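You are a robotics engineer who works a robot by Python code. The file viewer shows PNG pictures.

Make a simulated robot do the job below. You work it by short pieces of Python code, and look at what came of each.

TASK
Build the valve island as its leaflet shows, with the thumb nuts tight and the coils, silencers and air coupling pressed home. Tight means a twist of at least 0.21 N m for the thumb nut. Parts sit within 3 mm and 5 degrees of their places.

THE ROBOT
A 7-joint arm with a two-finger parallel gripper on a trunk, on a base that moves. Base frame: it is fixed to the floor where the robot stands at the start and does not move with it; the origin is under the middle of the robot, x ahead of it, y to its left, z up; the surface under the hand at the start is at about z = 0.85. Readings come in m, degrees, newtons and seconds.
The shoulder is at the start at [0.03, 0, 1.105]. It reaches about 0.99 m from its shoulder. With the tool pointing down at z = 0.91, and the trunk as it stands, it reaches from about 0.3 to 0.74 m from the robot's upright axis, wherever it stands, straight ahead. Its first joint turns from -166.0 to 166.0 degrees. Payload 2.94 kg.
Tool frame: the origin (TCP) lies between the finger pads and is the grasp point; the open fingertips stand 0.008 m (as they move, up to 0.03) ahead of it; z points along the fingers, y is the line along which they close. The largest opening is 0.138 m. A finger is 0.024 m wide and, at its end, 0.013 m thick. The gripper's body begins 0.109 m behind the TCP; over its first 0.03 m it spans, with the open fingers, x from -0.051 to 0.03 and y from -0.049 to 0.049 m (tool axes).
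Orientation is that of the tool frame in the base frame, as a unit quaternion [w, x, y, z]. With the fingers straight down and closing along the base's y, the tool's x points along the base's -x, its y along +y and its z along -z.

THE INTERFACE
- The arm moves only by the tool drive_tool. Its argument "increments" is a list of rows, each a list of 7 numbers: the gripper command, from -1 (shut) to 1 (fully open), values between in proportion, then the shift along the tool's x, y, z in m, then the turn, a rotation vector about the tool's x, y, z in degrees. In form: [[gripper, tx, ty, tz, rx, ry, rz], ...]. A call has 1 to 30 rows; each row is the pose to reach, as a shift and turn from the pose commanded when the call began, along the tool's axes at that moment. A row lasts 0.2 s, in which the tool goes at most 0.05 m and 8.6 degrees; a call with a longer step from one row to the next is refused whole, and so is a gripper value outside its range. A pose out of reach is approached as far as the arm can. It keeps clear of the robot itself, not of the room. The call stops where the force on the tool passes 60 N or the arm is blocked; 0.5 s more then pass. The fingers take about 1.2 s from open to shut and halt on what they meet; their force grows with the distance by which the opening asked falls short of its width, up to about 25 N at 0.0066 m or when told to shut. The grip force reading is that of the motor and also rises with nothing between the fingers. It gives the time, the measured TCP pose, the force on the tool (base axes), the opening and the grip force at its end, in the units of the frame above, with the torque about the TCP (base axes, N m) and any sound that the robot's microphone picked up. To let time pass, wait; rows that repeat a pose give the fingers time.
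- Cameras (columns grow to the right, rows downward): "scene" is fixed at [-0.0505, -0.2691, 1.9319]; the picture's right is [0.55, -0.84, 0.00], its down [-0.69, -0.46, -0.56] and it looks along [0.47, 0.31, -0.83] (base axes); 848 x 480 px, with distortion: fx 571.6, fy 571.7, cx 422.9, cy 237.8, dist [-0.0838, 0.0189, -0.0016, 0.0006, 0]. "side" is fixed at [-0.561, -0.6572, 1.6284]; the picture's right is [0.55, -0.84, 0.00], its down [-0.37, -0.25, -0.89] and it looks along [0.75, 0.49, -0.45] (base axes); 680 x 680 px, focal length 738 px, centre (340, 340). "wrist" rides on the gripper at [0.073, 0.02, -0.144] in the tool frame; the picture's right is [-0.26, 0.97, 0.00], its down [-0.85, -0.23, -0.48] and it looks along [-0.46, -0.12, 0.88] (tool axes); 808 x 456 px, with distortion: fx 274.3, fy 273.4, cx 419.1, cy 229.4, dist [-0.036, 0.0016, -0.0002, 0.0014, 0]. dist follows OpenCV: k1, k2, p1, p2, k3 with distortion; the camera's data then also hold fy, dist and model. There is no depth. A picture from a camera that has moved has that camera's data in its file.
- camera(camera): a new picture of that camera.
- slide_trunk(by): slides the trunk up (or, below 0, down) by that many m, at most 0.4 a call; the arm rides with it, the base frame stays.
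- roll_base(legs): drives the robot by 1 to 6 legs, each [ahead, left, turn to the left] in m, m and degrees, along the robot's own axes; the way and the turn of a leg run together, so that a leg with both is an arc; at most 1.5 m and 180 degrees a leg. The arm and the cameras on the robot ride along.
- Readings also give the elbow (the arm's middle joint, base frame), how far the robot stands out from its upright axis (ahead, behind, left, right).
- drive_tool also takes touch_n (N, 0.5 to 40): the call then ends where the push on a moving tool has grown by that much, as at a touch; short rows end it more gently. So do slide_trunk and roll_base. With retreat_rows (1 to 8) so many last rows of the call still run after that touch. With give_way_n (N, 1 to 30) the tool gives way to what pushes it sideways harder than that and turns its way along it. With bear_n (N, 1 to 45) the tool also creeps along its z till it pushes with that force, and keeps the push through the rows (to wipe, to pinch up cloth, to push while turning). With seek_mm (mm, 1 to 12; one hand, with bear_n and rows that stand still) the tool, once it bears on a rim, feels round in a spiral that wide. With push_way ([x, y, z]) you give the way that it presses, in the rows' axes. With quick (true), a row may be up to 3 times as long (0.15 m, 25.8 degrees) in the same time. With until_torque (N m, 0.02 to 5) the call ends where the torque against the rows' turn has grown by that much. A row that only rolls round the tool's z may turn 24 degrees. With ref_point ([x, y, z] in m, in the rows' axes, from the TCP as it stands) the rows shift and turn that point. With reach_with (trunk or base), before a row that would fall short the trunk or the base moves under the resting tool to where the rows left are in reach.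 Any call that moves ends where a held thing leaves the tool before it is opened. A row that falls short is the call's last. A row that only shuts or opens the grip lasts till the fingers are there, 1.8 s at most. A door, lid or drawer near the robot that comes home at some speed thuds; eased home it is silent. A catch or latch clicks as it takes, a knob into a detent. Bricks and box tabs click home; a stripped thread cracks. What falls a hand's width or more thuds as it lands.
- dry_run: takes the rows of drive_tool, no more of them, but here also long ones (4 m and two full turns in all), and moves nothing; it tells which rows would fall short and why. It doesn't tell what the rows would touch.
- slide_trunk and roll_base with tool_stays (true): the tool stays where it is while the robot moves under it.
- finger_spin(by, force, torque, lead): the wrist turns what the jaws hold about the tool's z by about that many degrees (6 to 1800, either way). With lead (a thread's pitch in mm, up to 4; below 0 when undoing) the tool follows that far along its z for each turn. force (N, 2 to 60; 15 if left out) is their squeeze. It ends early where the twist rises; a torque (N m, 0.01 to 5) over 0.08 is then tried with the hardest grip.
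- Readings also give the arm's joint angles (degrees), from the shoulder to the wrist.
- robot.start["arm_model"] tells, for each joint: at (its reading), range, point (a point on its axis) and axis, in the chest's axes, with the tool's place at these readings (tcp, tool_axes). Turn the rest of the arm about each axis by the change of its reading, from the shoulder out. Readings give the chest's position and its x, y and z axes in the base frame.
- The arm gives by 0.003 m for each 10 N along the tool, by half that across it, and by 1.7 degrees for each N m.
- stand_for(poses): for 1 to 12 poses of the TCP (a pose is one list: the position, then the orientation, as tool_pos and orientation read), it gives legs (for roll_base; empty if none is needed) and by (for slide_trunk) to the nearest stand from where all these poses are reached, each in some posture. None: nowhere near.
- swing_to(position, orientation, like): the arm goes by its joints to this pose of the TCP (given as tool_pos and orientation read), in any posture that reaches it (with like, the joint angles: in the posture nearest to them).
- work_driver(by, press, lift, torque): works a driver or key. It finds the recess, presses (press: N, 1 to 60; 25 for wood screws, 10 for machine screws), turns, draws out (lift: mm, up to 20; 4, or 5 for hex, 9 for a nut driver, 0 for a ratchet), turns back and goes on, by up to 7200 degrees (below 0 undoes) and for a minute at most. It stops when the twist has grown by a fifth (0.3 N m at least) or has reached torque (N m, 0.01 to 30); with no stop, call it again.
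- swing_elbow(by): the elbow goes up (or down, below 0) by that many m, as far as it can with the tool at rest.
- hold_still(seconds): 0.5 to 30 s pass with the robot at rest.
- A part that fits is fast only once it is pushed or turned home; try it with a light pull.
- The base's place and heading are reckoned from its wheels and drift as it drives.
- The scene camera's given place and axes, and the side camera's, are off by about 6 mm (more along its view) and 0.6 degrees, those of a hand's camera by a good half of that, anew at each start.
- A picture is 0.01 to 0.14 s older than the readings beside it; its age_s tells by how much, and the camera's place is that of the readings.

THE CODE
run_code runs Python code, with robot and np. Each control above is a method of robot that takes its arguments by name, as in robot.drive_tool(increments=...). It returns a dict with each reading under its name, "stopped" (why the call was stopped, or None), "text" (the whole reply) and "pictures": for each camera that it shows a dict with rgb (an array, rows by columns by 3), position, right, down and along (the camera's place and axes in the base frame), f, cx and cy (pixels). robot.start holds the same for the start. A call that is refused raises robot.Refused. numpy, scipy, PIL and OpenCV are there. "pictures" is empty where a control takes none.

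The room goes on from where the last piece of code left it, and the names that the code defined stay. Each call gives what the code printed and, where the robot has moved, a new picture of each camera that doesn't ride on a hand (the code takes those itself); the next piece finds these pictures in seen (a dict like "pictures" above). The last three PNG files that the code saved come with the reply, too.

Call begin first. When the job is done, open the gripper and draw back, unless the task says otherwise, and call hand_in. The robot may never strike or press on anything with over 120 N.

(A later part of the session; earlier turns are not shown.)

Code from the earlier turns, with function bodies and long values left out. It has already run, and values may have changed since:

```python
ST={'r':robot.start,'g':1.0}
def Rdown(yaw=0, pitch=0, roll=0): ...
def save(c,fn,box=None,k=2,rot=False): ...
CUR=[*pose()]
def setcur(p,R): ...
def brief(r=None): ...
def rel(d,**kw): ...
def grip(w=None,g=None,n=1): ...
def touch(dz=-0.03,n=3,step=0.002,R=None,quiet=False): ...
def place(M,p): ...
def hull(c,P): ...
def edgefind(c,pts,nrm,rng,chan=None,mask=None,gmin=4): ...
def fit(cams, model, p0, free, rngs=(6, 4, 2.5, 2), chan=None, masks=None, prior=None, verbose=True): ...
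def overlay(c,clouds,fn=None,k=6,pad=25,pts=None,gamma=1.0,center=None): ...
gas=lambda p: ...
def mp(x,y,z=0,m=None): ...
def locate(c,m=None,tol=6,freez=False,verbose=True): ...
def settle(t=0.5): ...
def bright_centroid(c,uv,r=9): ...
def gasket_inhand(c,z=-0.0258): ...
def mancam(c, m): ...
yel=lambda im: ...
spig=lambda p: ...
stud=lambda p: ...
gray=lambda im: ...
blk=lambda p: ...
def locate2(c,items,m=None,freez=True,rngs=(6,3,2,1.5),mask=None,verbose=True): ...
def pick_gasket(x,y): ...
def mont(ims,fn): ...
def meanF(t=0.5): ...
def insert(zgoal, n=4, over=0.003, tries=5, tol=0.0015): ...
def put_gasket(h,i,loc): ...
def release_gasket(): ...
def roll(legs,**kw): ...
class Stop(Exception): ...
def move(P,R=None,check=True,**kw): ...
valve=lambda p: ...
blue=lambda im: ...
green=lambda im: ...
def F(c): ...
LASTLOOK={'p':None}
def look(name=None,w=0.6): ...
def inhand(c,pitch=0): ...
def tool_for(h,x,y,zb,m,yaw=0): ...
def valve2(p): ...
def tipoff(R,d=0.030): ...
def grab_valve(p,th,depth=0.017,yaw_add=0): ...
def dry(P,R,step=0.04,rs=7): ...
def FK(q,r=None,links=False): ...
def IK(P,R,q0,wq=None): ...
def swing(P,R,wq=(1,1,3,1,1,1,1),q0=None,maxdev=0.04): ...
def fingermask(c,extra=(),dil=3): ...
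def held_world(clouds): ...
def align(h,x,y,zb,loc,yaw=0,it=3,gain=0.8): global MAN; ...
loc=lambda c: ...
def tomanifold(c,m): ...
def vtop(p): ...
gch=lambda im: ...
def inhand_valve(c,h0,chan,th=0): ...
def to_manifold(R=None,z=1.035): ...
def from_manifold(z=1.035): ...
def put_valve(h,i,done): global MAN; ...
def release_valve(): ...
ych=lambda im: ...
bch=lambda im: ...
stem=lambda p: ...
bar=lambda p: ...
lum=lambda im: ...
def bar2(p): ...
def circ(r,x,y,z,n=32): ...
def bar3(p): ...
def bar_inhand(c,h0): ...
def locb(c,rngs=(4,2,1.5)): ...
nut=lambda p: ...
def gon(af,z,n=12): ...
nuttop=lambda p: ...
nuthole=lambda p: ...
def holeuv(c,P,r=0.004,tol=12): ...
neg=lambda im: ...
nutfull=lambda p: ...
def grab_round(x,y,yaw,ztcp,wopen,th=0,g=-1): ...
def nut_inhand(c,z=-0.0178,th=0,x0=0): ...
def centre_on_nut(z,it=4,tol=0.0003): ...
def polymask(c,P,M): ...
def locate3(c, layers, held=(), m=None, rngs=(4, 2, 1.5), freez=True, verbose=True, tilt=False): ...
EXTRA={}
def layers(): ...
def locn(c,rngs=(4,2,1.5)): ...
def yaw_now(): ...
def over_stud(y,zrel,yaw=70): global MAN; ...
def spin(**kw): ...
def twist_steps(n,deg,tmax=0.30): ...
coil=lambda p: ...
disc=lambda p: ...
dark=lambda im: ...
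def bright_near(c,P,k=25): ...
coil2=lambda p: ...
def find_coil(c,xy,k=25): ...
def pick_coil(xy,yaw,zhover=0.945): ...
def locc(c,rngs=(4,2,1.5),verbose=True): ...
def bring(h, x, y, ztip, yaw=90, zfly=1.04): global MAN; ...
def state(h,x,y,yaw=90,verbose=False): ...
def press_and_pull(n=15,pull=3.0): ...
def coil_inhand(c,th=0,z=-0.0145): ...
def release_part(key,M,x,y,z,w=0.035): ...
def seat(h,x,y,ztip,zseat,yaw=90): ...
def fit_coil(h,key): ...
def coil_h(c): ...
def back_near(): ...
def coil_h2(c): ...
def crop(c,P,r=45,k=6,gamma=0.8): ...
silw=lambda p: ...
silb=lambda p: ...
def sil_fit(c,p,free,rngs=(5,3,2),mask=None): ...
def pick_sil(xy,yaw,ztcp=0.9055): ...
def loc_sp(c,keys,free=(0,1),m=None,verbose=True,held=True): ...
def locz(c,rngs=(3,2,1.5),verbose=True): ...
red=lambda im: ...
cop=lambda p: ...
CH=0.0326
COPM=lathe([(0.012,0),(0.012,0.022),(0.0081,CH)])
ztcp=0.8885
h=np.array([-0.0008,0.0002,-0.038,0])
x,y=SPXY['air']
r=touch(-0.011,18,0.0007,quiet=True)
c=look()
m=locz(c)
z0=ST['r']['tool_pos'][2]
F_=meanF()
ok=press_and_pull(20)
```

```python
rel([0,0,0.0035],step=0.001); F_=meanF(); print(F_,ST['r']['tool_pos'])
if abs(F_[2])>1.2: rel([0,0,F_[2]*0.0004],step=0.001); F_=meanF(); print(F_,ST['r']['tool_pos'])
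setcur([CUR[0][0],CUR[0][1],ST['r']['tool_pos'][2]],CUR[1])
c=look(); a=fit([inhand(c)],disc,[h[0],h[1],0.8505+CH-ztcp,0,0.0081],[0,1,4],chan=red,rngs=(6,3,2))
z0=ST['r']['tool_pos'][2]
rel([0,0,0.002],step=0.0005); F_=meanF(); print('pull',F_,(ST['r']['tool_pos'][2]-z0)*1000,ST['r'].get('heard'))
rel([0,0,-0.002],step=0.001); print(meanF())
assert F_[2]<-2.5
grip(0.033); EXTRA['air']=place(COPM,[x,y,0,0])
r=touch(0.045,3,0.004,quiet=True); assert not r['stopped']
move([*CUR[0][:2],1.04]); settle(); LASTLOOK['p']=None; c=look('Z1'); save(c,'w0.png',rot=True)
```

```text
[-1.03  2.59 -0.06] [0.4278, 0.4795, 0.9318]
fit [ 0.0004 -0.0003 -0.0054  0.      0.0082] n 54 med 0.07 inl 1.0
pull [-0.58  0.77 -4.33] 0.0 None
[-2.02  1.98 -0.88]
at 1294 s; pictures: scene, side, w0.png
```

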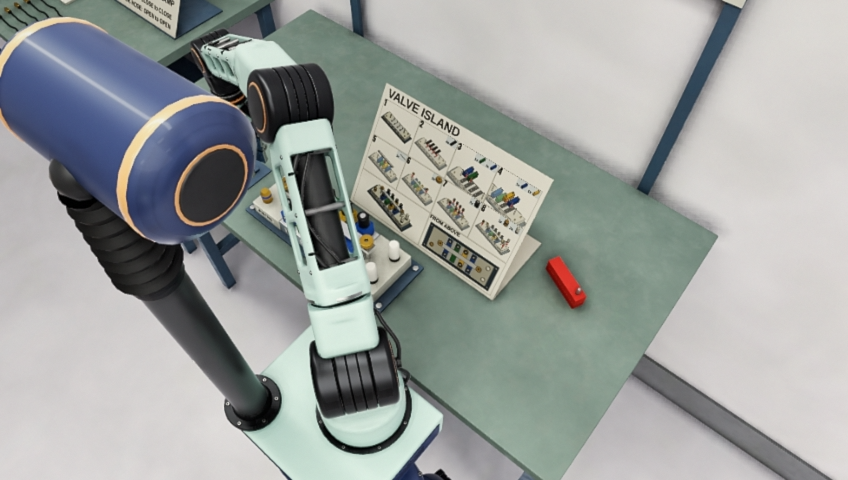

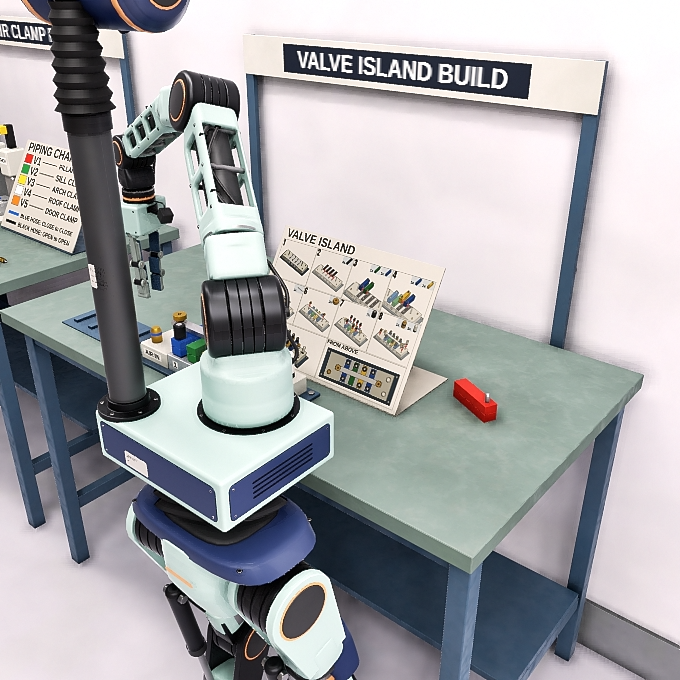

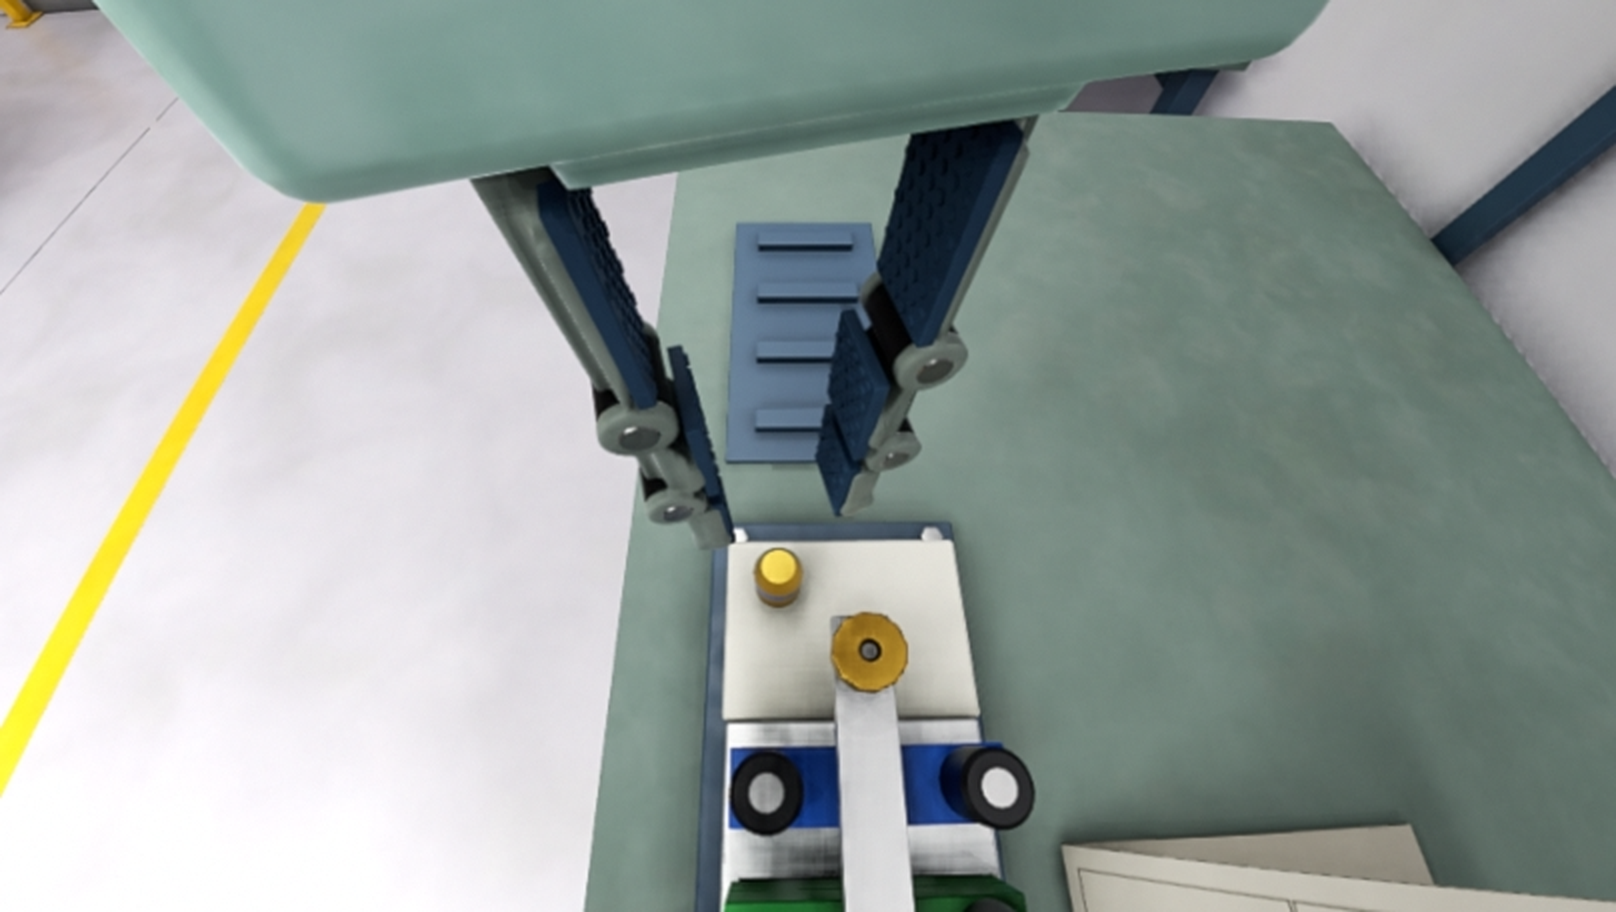

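```python
move([0.43,0.40,1.05],Rdown(50)); move([0.42,0.31,1.05],Rdown(-6)); grip(g=1); settle(); LASTLOOK['p']=None; c=look('Z2'); save(c,'w0.png',rot=True)
m=locate3(c,layers(),rngs=(5,3,2,1.5),freez=False)
move([0.36,0.31,1.0],step=0.02); settle(); LASTLOOK['p']=None; c3=look('Z3'); m3=locate3(c3,layers(),rngs=(5,3,2,1.5),freez=False); save(c3,'w1.png',box=(130,120,680,370),k=3,rot=True)
overlay(c,[place(v,m) for v in EXTRA.values()],'w2.png',k=4,pad=25,gamma=0.85);
```

```text
loc [ 0.446   0.3108  0.896  -5.55  ] n 895 med 0.3 inl 0.78
loc [ 0.4457  0.3115  0.896  -5.3866] n 765 med 0.26 inl 0.85
at 1302 s; pictures: scene, side, w0.png, w1.png, w2.png
```

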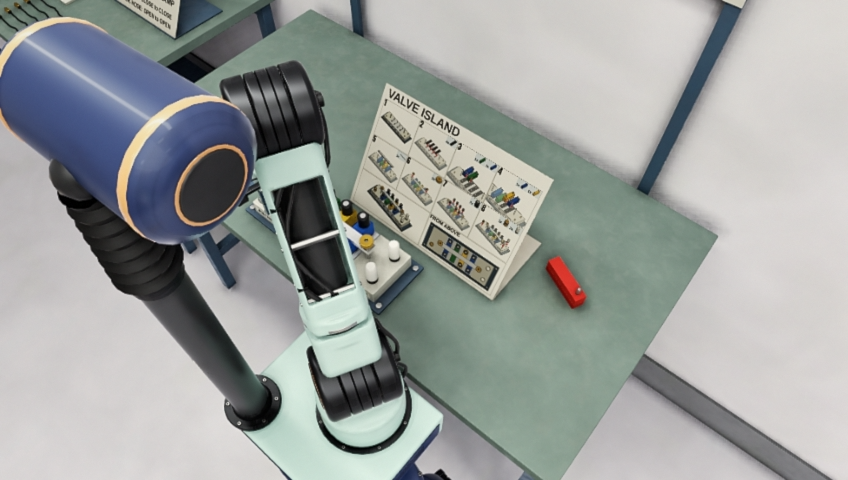

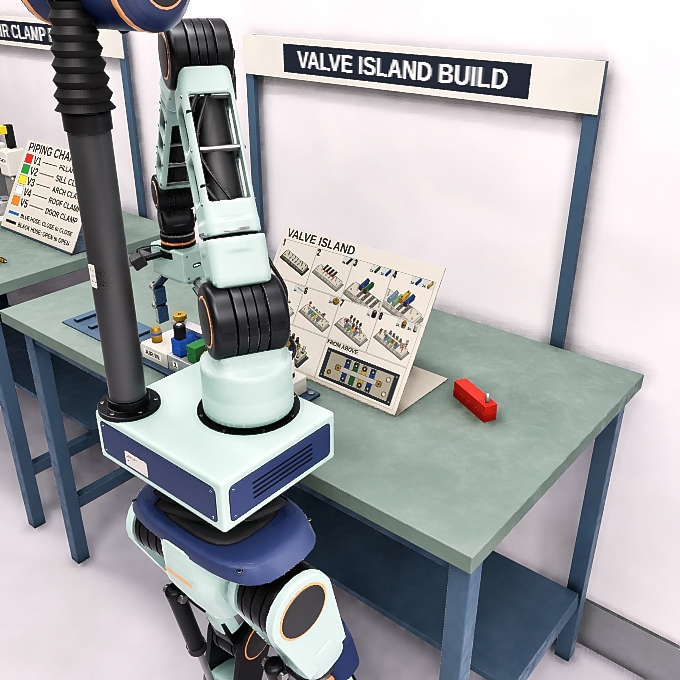

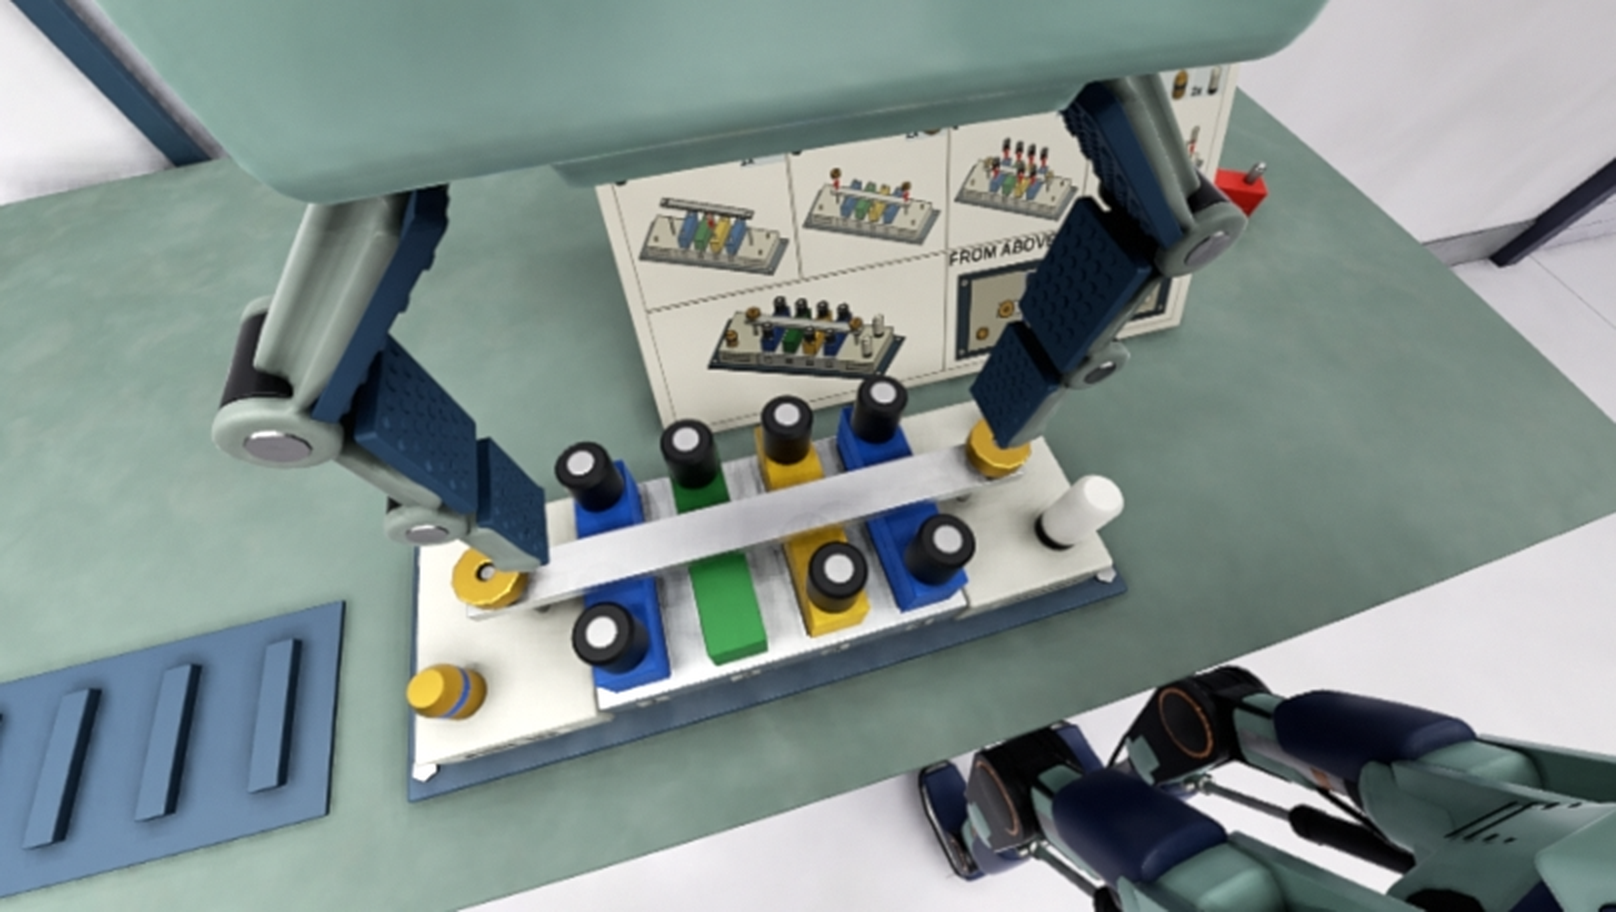

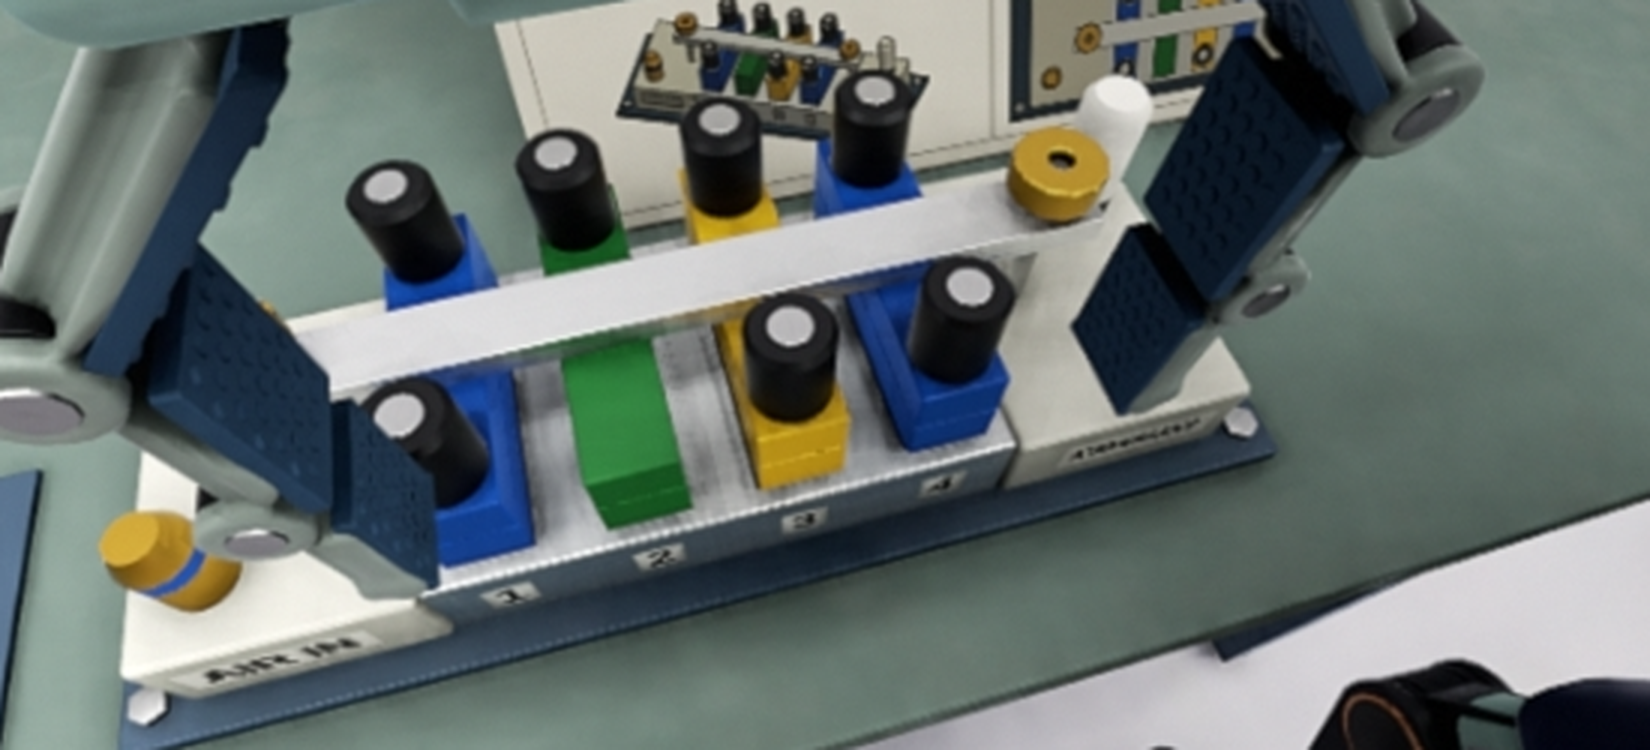

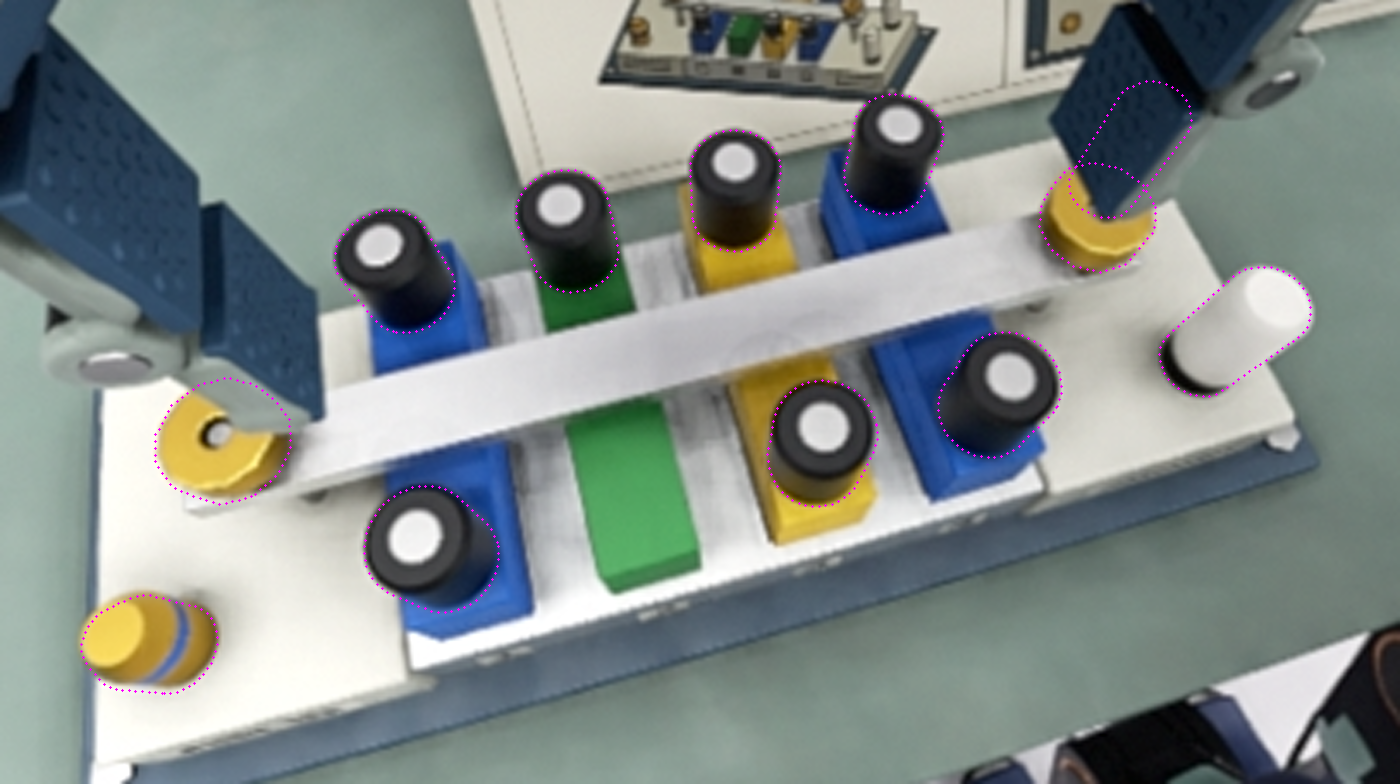

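```python
move([0.40,0.31,1.06]); move([0.45,0.14,1.06]); move([0.478,-0.06,1.06]); move([0.50,-0.22,1.06])
roll([[-0.16,0,0]]); settle(1.0); brief()
sc=robot.camera(camera='scene')['pictures']['scene']; save(sc,'s0.png',box=(160,60,720,420),k=2.8)
sd=robot.camera(camera='side')['pictures']['side']; save(sd,'s1.png',box=(120,280,360,450),k=6)
```

```text
base [-0.0569, -0.022, -6.0] dt 1.6
t 1309.0 pos [0.3334, -0.2049, 1.0613] F [-0.2, -0.7, 0.1] T [0.0, 0.02, 0.01] w 0.1379 gf 0.0 stop None {}
t 1310.0 pos [0.3329, -0.2049, 1.0613] F [0.3, 0.3, 0.2] T [-0.01, 0.0, -0.01] w 0.1379 gf 0.1 stop None {'mean force': [-0.29, -0.05, -0.24]}
at 1310 s; pictures: scene, side, s0.png, s1.png
```

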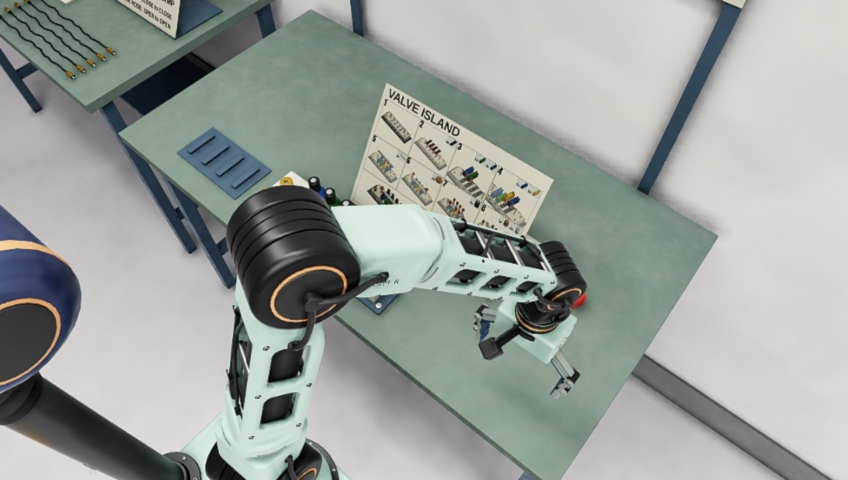

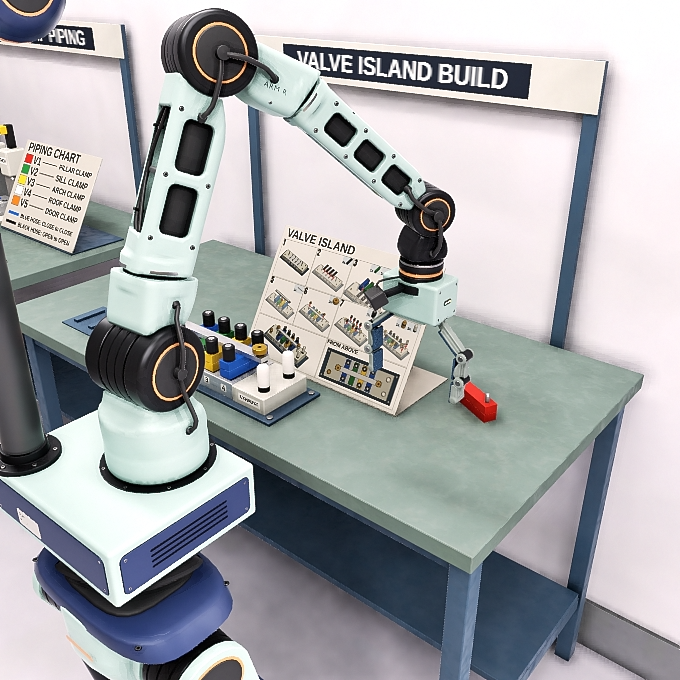

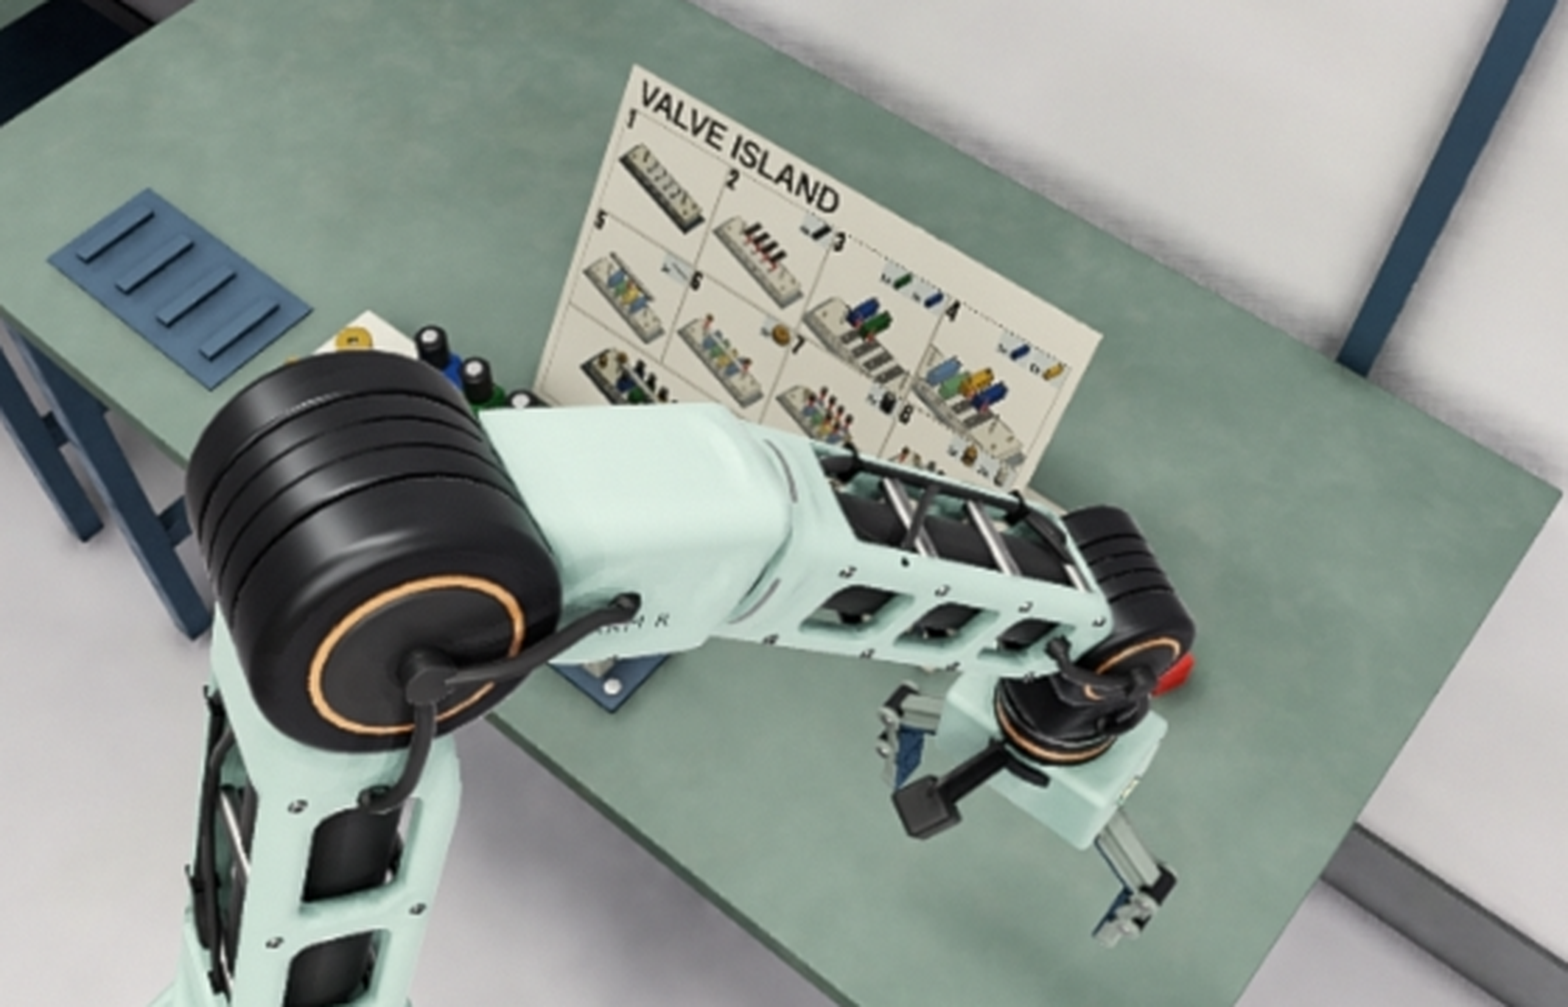

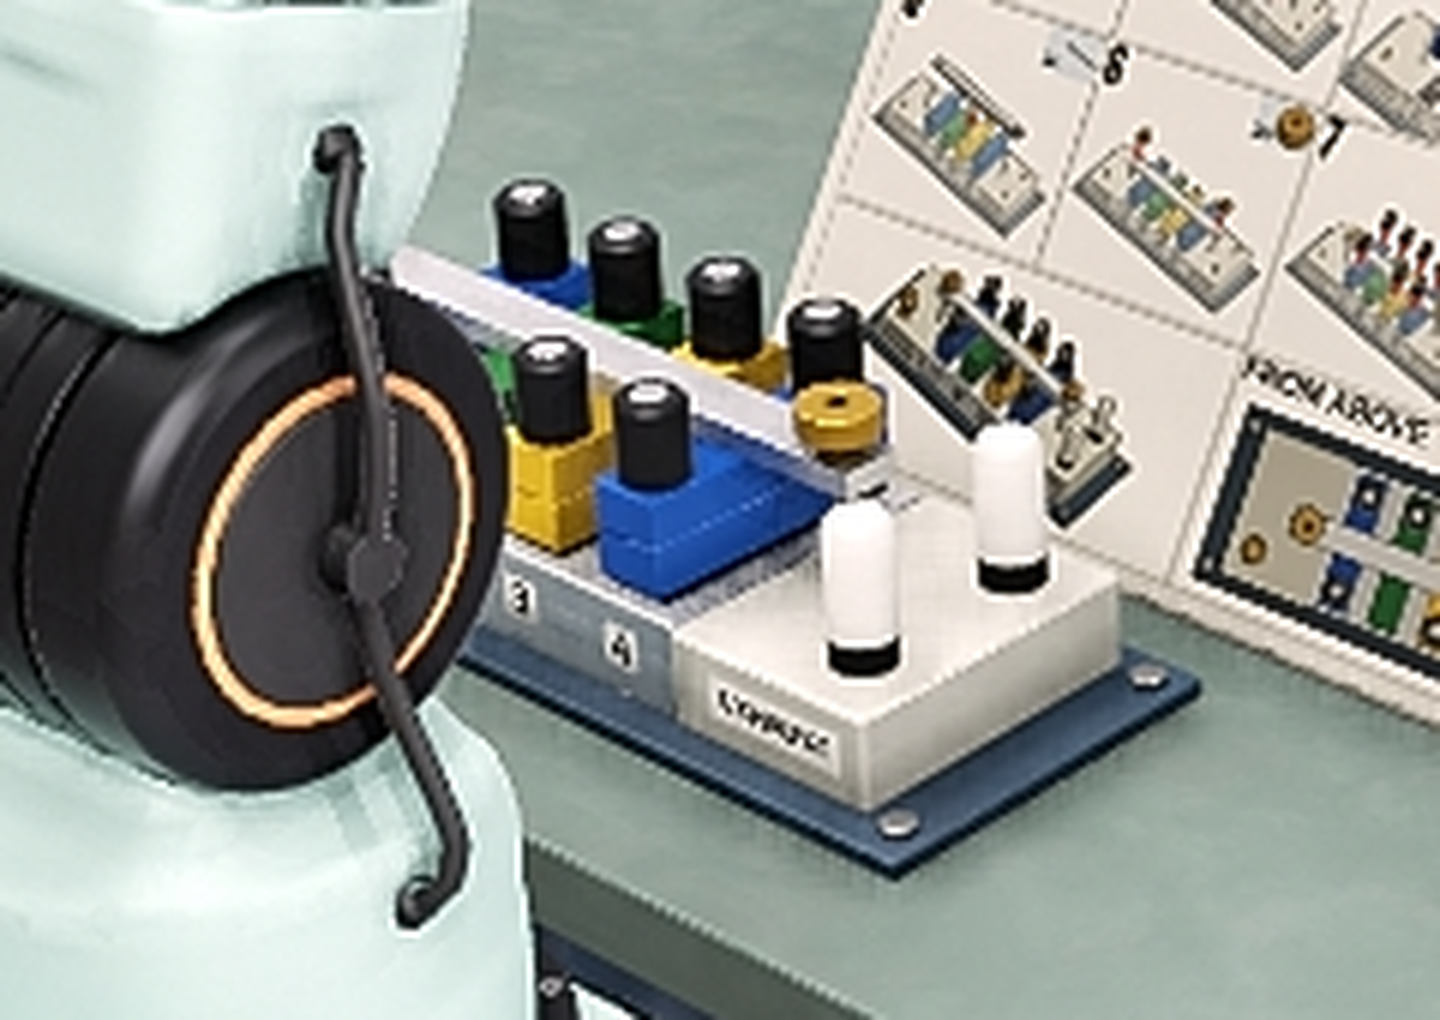

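Request:
hand_in()

```text
Handed in.
```

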